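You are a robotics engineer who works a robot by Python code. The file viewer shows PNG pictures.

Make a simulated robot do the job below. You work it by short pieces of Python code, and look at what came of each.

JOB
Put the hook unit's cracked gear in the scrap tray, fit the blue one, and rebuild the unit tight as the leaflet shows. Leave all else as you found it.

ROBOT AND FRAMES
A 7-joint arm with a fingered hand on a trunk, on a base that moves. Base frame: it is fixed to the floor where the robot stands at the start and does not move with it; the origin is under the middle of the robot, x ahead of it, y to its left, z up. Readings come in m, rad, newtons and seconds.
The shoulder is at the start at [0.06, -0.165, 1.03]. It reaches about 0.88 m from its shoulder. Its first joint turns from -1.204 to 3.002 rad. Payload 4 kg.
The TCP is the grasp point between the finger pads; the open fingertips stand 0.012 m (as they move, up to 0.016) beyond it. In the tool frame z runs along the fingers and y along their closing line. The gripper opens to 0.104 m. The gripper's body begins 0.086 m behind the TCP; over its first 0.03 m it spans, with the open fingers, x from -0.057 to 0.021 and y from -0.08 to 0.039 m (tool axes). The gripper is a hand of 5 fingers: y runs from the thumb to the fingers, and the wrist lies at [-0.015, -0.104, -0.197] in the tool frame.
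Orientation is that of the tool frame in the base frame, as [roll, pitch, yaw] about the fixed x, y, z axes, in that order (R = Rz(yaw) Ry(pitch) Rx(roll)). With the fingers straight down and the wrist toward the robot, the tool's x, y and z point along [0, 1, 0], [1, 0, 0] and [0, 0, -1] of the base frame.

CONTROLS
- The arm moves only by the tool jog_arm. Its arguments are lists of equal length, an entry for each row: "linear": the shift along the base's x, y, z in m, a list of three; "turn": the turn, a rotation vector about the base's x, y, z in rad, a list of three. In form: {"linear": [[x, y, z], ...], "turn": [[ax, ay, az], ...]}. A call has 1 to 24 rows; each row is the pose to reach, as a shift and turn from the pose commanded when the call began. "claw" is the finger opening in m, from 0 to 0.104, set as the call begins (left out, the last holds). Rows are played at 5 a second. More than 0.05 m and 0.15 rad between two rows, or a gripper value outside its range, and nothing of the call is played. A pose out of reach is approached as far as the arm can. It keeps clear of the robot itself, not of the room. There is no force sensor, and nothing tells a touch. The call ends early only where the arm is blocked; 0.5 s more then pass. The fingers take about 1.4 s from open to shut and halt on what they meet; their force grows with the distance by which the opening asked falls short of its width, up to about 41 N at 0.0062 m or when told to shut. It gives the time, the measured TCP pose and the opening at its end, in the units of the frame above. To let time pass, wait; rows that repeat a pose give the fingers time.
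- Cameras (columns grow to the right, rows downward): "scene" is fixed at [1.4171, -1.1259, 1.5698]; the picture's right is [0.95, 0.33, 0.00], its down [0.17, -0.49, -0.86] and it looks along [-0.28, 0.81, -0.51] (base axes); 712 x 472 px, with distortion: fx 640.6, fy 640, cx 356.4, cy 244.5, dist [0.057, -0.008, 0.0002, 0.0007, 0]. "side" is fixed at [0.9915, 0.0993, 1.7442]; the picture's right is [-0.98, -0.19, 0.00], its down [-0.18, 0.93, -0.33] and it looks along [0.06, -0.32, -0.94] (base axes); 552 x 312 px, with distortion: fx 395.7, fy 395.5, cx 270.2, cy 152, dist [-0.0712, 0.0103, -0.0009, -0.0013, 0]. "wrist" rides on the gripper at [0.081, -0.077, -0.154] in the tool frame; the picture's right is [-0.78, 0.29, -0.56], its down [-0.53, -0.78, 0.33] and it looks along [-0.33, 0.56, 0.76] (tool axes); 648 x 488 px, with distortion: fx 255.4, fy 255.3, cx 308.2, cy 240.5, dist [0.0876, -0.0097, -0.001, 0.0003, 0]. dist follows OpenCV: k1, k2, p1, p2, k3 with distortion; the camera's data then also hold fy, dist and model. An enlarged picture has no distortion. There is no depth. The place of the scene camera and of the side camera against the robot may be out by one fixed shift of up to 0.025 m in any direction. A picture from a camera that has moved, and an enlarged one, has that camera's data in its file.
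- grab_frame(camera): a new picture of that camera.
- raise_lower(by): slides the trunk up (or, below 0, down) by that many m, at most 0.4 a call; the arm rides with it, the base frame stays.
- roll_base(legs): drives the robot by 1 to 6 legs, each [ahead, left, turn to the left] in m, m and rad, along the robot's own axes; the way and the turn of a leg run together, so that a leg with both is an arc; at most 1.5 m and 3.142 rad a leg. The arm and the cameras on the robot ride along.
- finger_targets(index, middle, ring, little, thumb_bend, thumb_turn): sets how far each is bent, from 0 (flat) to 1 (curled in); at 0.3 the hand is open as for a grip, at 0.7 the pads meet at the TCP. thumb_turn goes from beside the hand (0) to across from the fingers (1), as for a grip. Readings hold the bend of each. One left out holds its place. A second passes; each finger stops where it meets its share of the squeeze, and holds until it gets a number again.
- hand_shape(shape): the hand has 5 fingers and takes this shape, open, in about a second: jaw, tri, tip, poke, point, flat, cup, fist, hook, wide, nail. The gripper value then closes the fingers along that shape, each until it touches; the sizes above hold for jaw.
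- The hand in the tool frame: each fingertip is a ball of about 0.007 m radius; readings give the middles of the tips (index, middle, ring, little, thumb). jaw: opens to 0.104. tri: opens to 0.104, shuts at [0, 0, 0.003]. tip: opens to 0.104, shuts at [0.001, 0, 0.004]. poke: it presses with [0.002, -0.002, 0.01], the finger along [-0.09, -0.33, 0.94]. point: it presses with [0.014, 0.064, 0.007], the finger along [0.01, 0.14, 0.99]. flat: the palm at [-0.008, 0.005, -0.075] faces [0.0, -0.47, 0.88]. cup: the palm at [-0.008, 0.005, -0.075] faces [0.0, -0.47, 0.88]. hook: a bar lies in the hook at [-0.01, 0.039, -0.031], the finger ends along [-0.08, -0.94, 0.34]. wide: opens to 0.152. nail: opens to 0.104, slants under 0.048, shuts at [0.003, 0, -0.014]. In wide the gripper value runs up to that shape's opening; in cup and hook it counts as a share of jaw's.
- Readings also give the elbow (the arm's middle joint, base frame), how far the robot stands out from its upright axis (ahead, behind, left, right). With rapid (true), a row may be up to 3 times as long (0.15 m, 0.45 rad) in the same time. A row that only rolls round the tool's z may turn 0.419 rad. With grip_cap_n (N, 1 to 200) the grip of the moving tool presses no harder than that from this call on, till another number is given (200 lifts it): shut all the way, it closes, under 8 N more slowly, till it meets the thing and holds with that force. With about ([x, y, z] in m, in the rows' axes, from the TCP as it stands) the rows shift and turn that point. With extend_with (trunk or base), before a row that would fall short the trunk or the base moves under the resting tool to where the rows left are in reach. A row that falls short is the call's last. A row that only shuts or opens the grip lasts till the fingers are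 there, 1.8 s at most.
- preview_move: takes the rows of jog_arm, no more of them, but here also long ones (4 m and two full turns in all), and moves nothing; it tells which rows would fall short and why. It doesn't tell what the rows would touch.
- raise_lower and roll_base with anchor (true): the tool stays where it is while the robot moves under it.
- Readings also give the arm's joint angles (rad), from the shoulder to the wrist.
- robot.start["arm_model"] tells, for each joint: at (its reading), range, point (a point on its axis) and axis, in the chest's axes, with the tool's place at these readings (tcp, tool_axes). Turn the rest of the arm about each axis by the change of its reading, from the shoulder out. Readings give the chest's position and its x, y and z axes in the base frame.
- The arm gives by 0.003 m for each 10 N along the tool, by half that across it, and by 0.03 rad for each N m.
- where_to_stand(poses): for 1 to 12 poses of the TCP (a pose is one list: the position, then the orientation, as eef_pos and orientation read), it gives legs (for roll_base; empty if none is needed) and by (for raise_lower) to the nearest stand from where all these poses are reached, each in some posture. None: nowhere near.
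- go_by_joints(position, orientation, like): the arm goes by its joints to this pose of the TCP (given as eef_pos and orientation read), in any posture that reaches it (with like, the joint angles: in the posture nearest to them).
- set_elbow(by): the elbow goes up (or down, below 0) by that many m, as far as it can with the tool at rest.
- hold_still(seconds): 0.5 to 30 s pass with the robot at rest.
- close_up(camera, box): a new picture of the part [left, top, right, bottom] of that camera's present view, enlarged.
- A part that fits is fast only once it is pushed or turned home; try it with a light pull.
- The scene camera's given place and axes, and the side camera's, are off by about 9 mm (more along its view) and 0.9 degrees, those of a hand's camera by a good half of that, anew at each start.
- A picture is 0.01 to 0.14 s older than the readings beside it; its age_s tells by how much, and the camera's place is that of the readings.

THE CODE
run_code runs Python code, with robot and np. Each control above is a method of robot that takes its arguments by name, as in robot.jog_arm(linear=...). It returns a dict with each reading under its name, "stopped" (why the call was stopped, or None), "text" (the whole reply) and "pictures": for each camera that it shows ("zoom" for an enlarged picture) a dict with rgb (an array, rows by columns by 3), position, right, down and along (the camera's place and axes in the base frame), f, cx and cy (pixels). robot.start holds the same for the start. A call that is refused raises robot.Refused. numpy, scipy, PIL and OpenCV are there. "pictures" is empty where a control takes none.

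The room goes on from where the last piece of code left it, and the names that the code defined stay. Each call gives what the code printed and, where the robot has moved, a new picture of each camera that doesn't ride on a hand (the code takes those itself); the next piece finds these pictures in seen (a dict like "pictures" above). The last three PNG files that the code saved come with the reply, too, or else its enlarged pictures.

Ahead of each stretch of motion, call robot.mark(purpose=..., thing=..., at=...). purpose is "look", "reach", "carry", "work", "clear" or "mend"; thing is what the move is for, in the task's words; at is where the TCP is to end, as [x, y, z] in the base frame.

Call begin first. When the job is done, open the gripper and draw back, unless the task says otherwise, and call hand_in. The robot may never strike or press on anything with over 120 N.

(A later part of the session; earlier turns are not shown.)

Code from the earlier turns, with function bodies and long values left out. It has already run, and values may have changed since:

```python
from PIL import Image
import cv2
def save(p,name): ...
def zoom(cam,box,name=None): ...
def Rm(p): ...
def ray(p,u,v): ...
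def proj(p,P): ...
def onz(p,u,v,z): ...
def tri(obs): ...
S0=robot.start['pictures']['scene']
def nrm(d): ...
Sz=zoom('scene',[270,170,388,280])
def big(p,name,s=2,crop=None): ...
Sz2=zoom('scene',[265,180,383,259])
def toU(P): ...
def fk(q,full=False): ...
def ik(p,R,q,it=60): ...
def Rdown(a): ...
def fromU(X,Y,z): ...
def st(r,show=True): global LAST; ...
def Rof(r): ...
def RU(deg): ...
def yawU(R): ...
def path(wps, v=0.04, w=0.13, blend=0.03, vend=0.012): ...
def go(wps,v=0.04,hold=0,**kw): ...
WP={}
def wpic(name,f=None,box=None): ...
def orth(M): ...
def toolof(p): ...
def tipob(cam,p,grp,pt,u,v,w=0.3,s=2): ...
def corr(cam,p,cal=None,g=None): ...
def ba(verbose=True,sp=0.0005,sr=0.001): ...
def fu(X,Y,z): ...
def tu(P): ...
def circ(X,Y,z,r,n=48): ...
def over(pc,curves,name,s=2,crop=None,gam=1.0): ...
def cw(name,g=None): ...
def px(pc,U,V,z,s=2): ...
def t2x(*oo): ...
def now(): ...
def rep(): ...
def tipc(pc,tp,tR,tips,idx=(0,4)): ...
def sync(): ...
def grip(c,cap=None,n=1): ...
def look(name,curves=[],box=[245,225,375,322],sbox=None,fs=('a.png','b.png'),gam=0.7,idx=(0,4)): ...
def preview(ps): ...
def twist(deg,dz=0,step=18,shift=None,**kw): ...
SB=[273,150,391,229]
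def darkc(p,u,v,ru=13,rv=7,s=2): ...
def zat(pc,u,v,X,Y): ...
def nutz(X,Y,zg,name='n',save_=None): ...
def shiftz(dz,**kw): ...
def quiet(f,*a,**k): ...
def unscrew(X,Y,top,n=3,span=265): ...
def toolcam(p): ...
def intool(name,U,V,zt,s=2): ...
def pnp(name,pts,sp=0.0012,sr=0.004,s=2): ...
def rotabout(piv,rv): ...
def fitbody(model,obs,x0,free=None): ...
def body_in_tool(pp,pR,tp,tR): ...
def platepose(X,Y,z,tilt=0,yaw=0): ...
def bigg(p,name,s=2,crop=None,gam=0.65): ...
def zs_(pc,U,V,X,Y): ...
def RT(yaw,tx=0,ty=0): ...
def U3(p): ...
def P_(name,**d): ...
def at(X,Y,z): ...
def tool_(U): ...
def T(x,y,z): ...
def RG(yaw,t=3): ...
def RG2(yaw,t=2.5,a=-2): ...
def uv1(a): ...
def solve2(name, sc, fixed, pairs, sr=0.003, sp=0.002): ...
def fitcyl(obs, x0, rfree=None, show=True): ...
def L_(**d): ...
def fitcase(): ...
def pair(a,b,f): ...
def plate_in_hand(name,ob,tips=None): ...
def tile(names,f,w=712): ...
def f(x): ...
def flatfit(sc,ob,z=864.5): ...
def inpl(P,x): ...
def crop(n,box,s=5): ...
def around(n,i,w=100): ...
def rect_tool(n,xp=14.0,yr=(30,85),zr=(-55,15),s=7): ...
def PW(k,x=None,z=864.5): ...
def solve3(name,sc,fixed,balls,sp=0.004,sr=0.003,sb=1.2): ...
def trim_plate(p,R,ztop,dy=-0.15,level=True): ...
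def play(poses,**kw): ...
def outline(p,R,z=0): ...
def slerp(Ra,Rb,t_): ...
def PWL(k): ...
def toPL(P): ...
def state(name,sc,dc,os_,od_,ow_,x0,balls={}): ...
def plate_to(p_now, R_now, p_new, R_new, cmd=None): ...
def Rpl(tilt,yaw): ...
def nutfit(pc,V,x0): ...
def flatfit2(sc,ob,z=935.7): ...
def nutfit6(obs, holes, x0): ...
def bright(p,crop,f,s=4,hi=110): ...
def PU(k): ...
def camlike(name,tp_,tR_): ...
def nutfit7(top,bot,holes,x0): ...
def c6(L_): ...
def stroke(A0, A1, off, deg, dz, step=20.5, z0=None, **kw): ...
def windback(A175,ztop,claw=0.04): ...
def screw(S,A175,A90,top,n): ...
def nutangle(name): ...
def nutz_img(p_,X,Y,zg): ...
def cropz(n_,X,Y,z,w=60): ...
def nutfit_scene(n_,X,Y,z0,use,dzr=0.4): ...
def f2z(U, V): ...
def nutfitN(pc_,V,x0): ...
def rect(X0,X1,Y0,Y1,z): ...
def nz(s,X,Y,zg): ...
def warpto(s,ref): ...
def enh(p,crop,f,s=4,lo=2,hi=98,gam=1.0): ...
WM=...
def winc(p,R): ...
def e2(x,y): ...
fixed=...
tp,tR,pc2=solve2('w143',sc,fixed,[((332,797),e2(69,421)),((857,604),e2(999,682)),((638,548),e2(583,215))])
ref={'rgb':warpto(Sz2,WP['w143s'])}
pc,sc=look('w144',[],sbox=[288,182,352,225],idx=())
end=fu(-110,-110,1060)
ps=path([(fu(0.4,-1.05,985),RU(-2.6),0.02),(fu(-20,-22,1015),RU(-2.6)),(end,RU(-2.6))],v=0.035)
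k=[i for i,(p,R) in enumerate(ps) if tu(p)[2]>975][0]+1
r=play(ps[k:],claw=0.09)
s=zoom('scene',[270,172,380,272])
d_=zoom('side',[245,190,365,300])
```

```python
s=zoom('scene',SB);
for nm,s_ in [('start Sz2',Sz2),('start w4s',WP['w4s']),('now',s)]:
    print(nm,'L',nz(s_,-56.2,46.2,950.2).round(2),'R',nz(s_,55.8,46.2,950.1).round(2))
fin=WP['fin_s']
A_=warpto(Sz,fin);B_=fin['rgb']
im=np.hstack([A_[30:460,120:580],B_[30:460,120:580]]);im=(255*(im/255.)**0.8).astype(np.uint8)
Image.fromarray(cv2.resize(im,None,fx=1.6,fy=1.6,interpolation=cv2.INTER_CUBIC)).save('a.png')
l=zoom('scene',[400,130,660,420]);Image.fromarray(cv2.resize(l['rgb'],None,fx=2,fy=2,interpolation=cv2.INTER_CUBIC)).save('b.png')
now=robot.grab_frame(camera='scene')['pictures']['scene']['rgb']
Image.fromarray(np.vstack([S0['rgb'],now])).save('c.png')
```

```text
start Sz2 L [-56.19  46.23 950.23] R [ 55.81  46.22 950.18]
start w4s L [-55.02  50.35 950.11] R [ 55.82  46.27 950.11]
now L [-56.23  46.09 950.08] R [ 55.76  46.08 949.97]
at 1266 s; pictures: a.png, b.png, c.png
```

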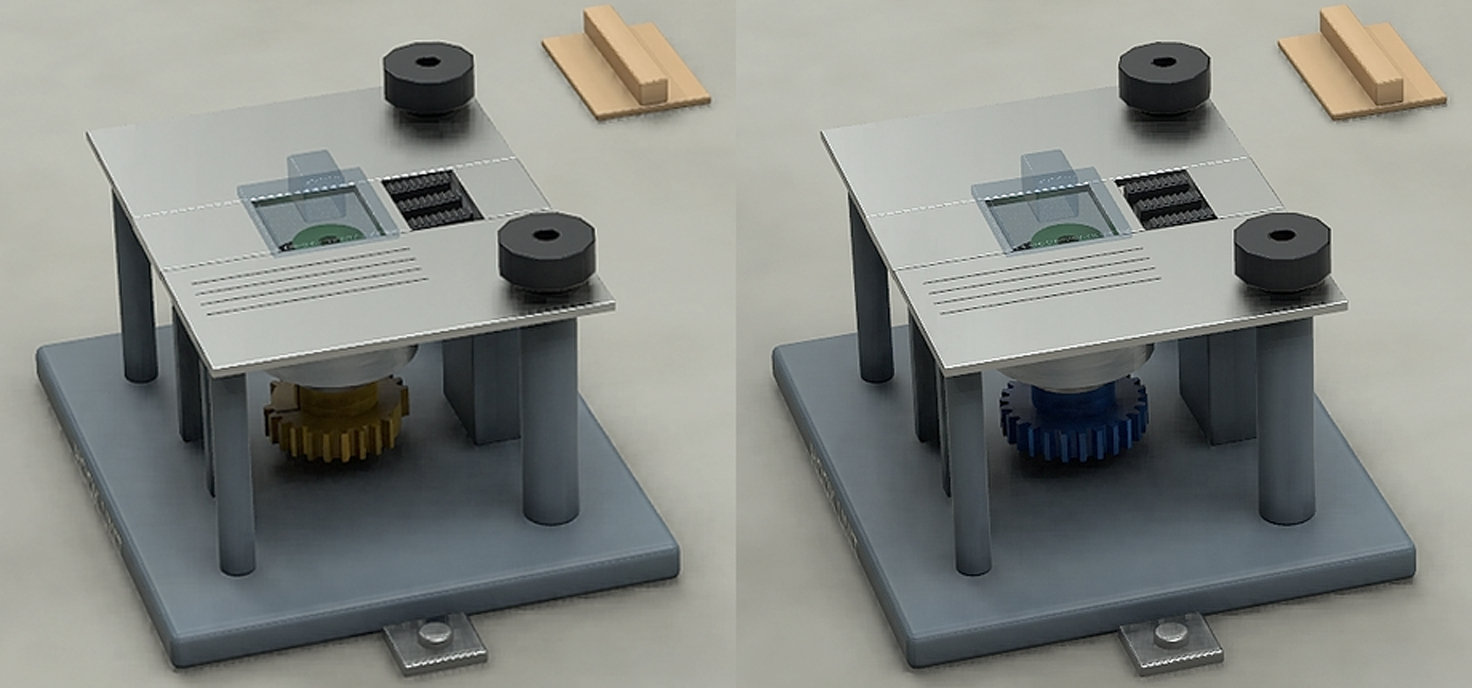

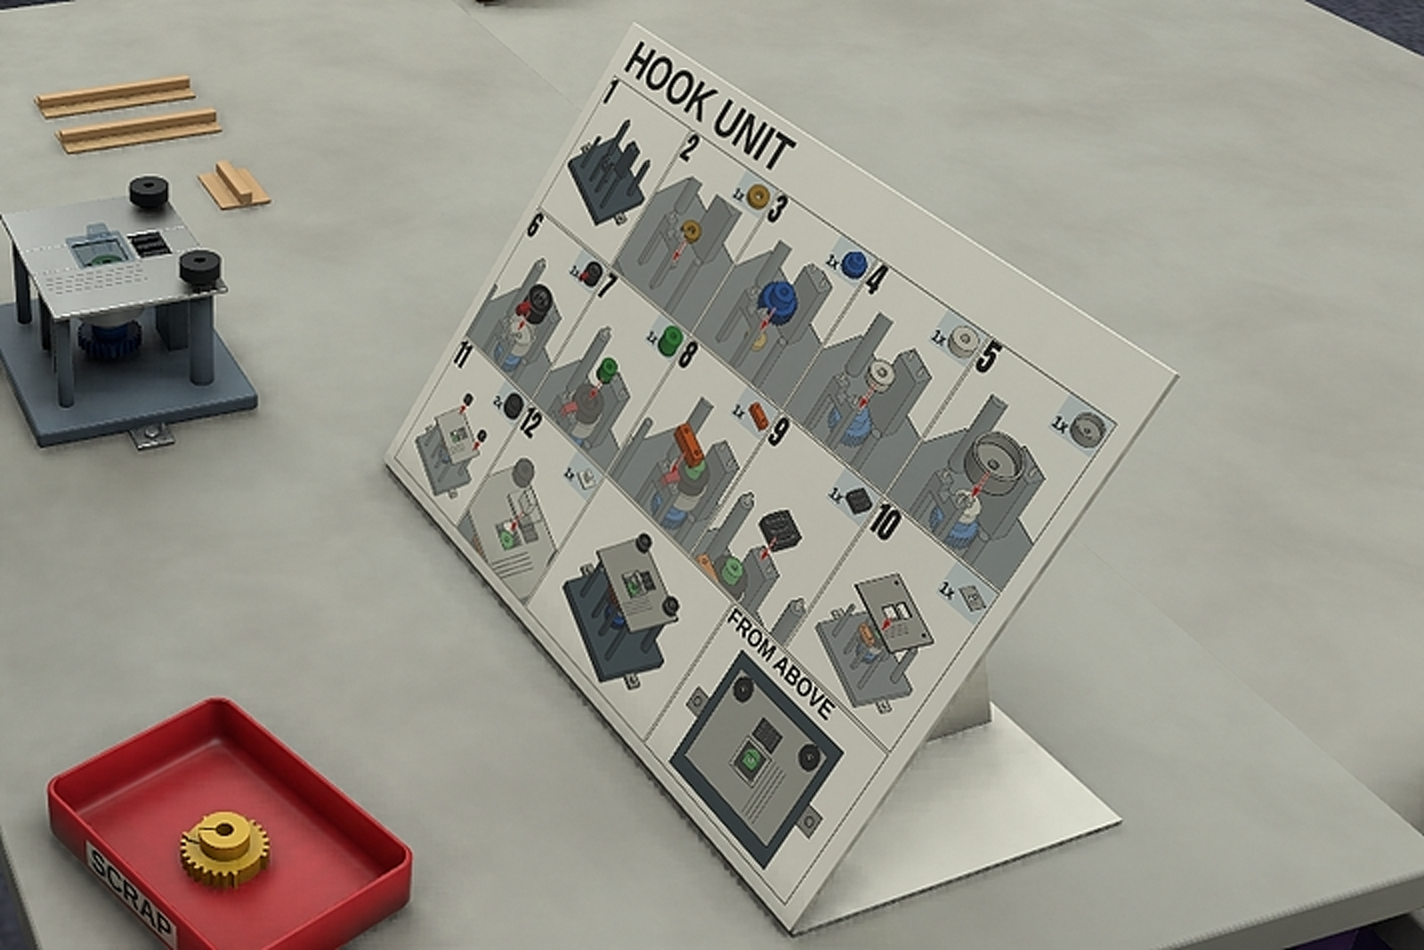

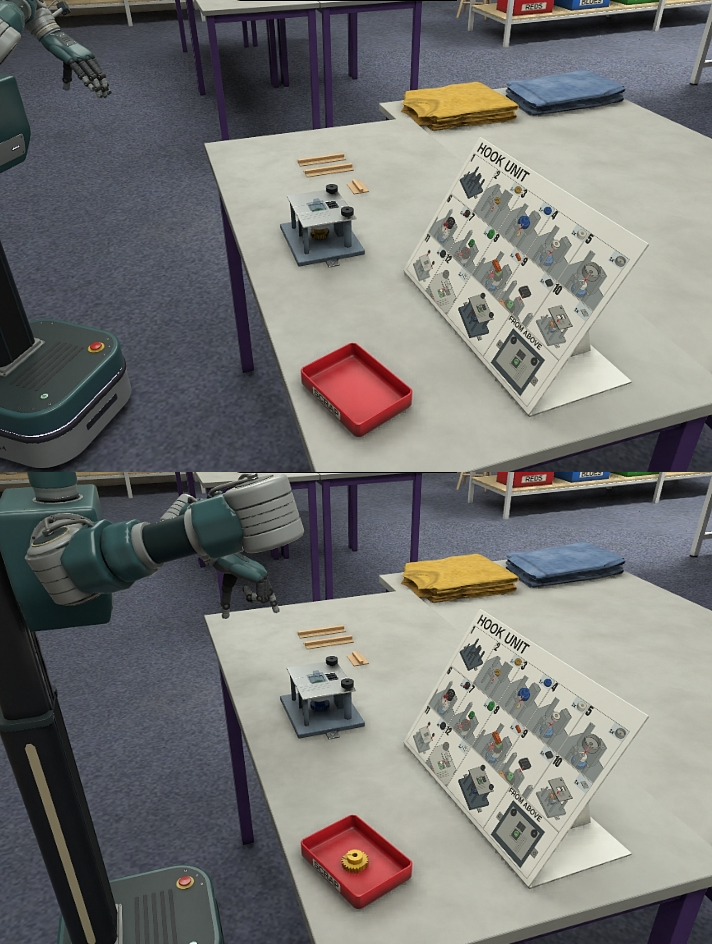

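Request:
hand_in()

```text
Handed in.
```

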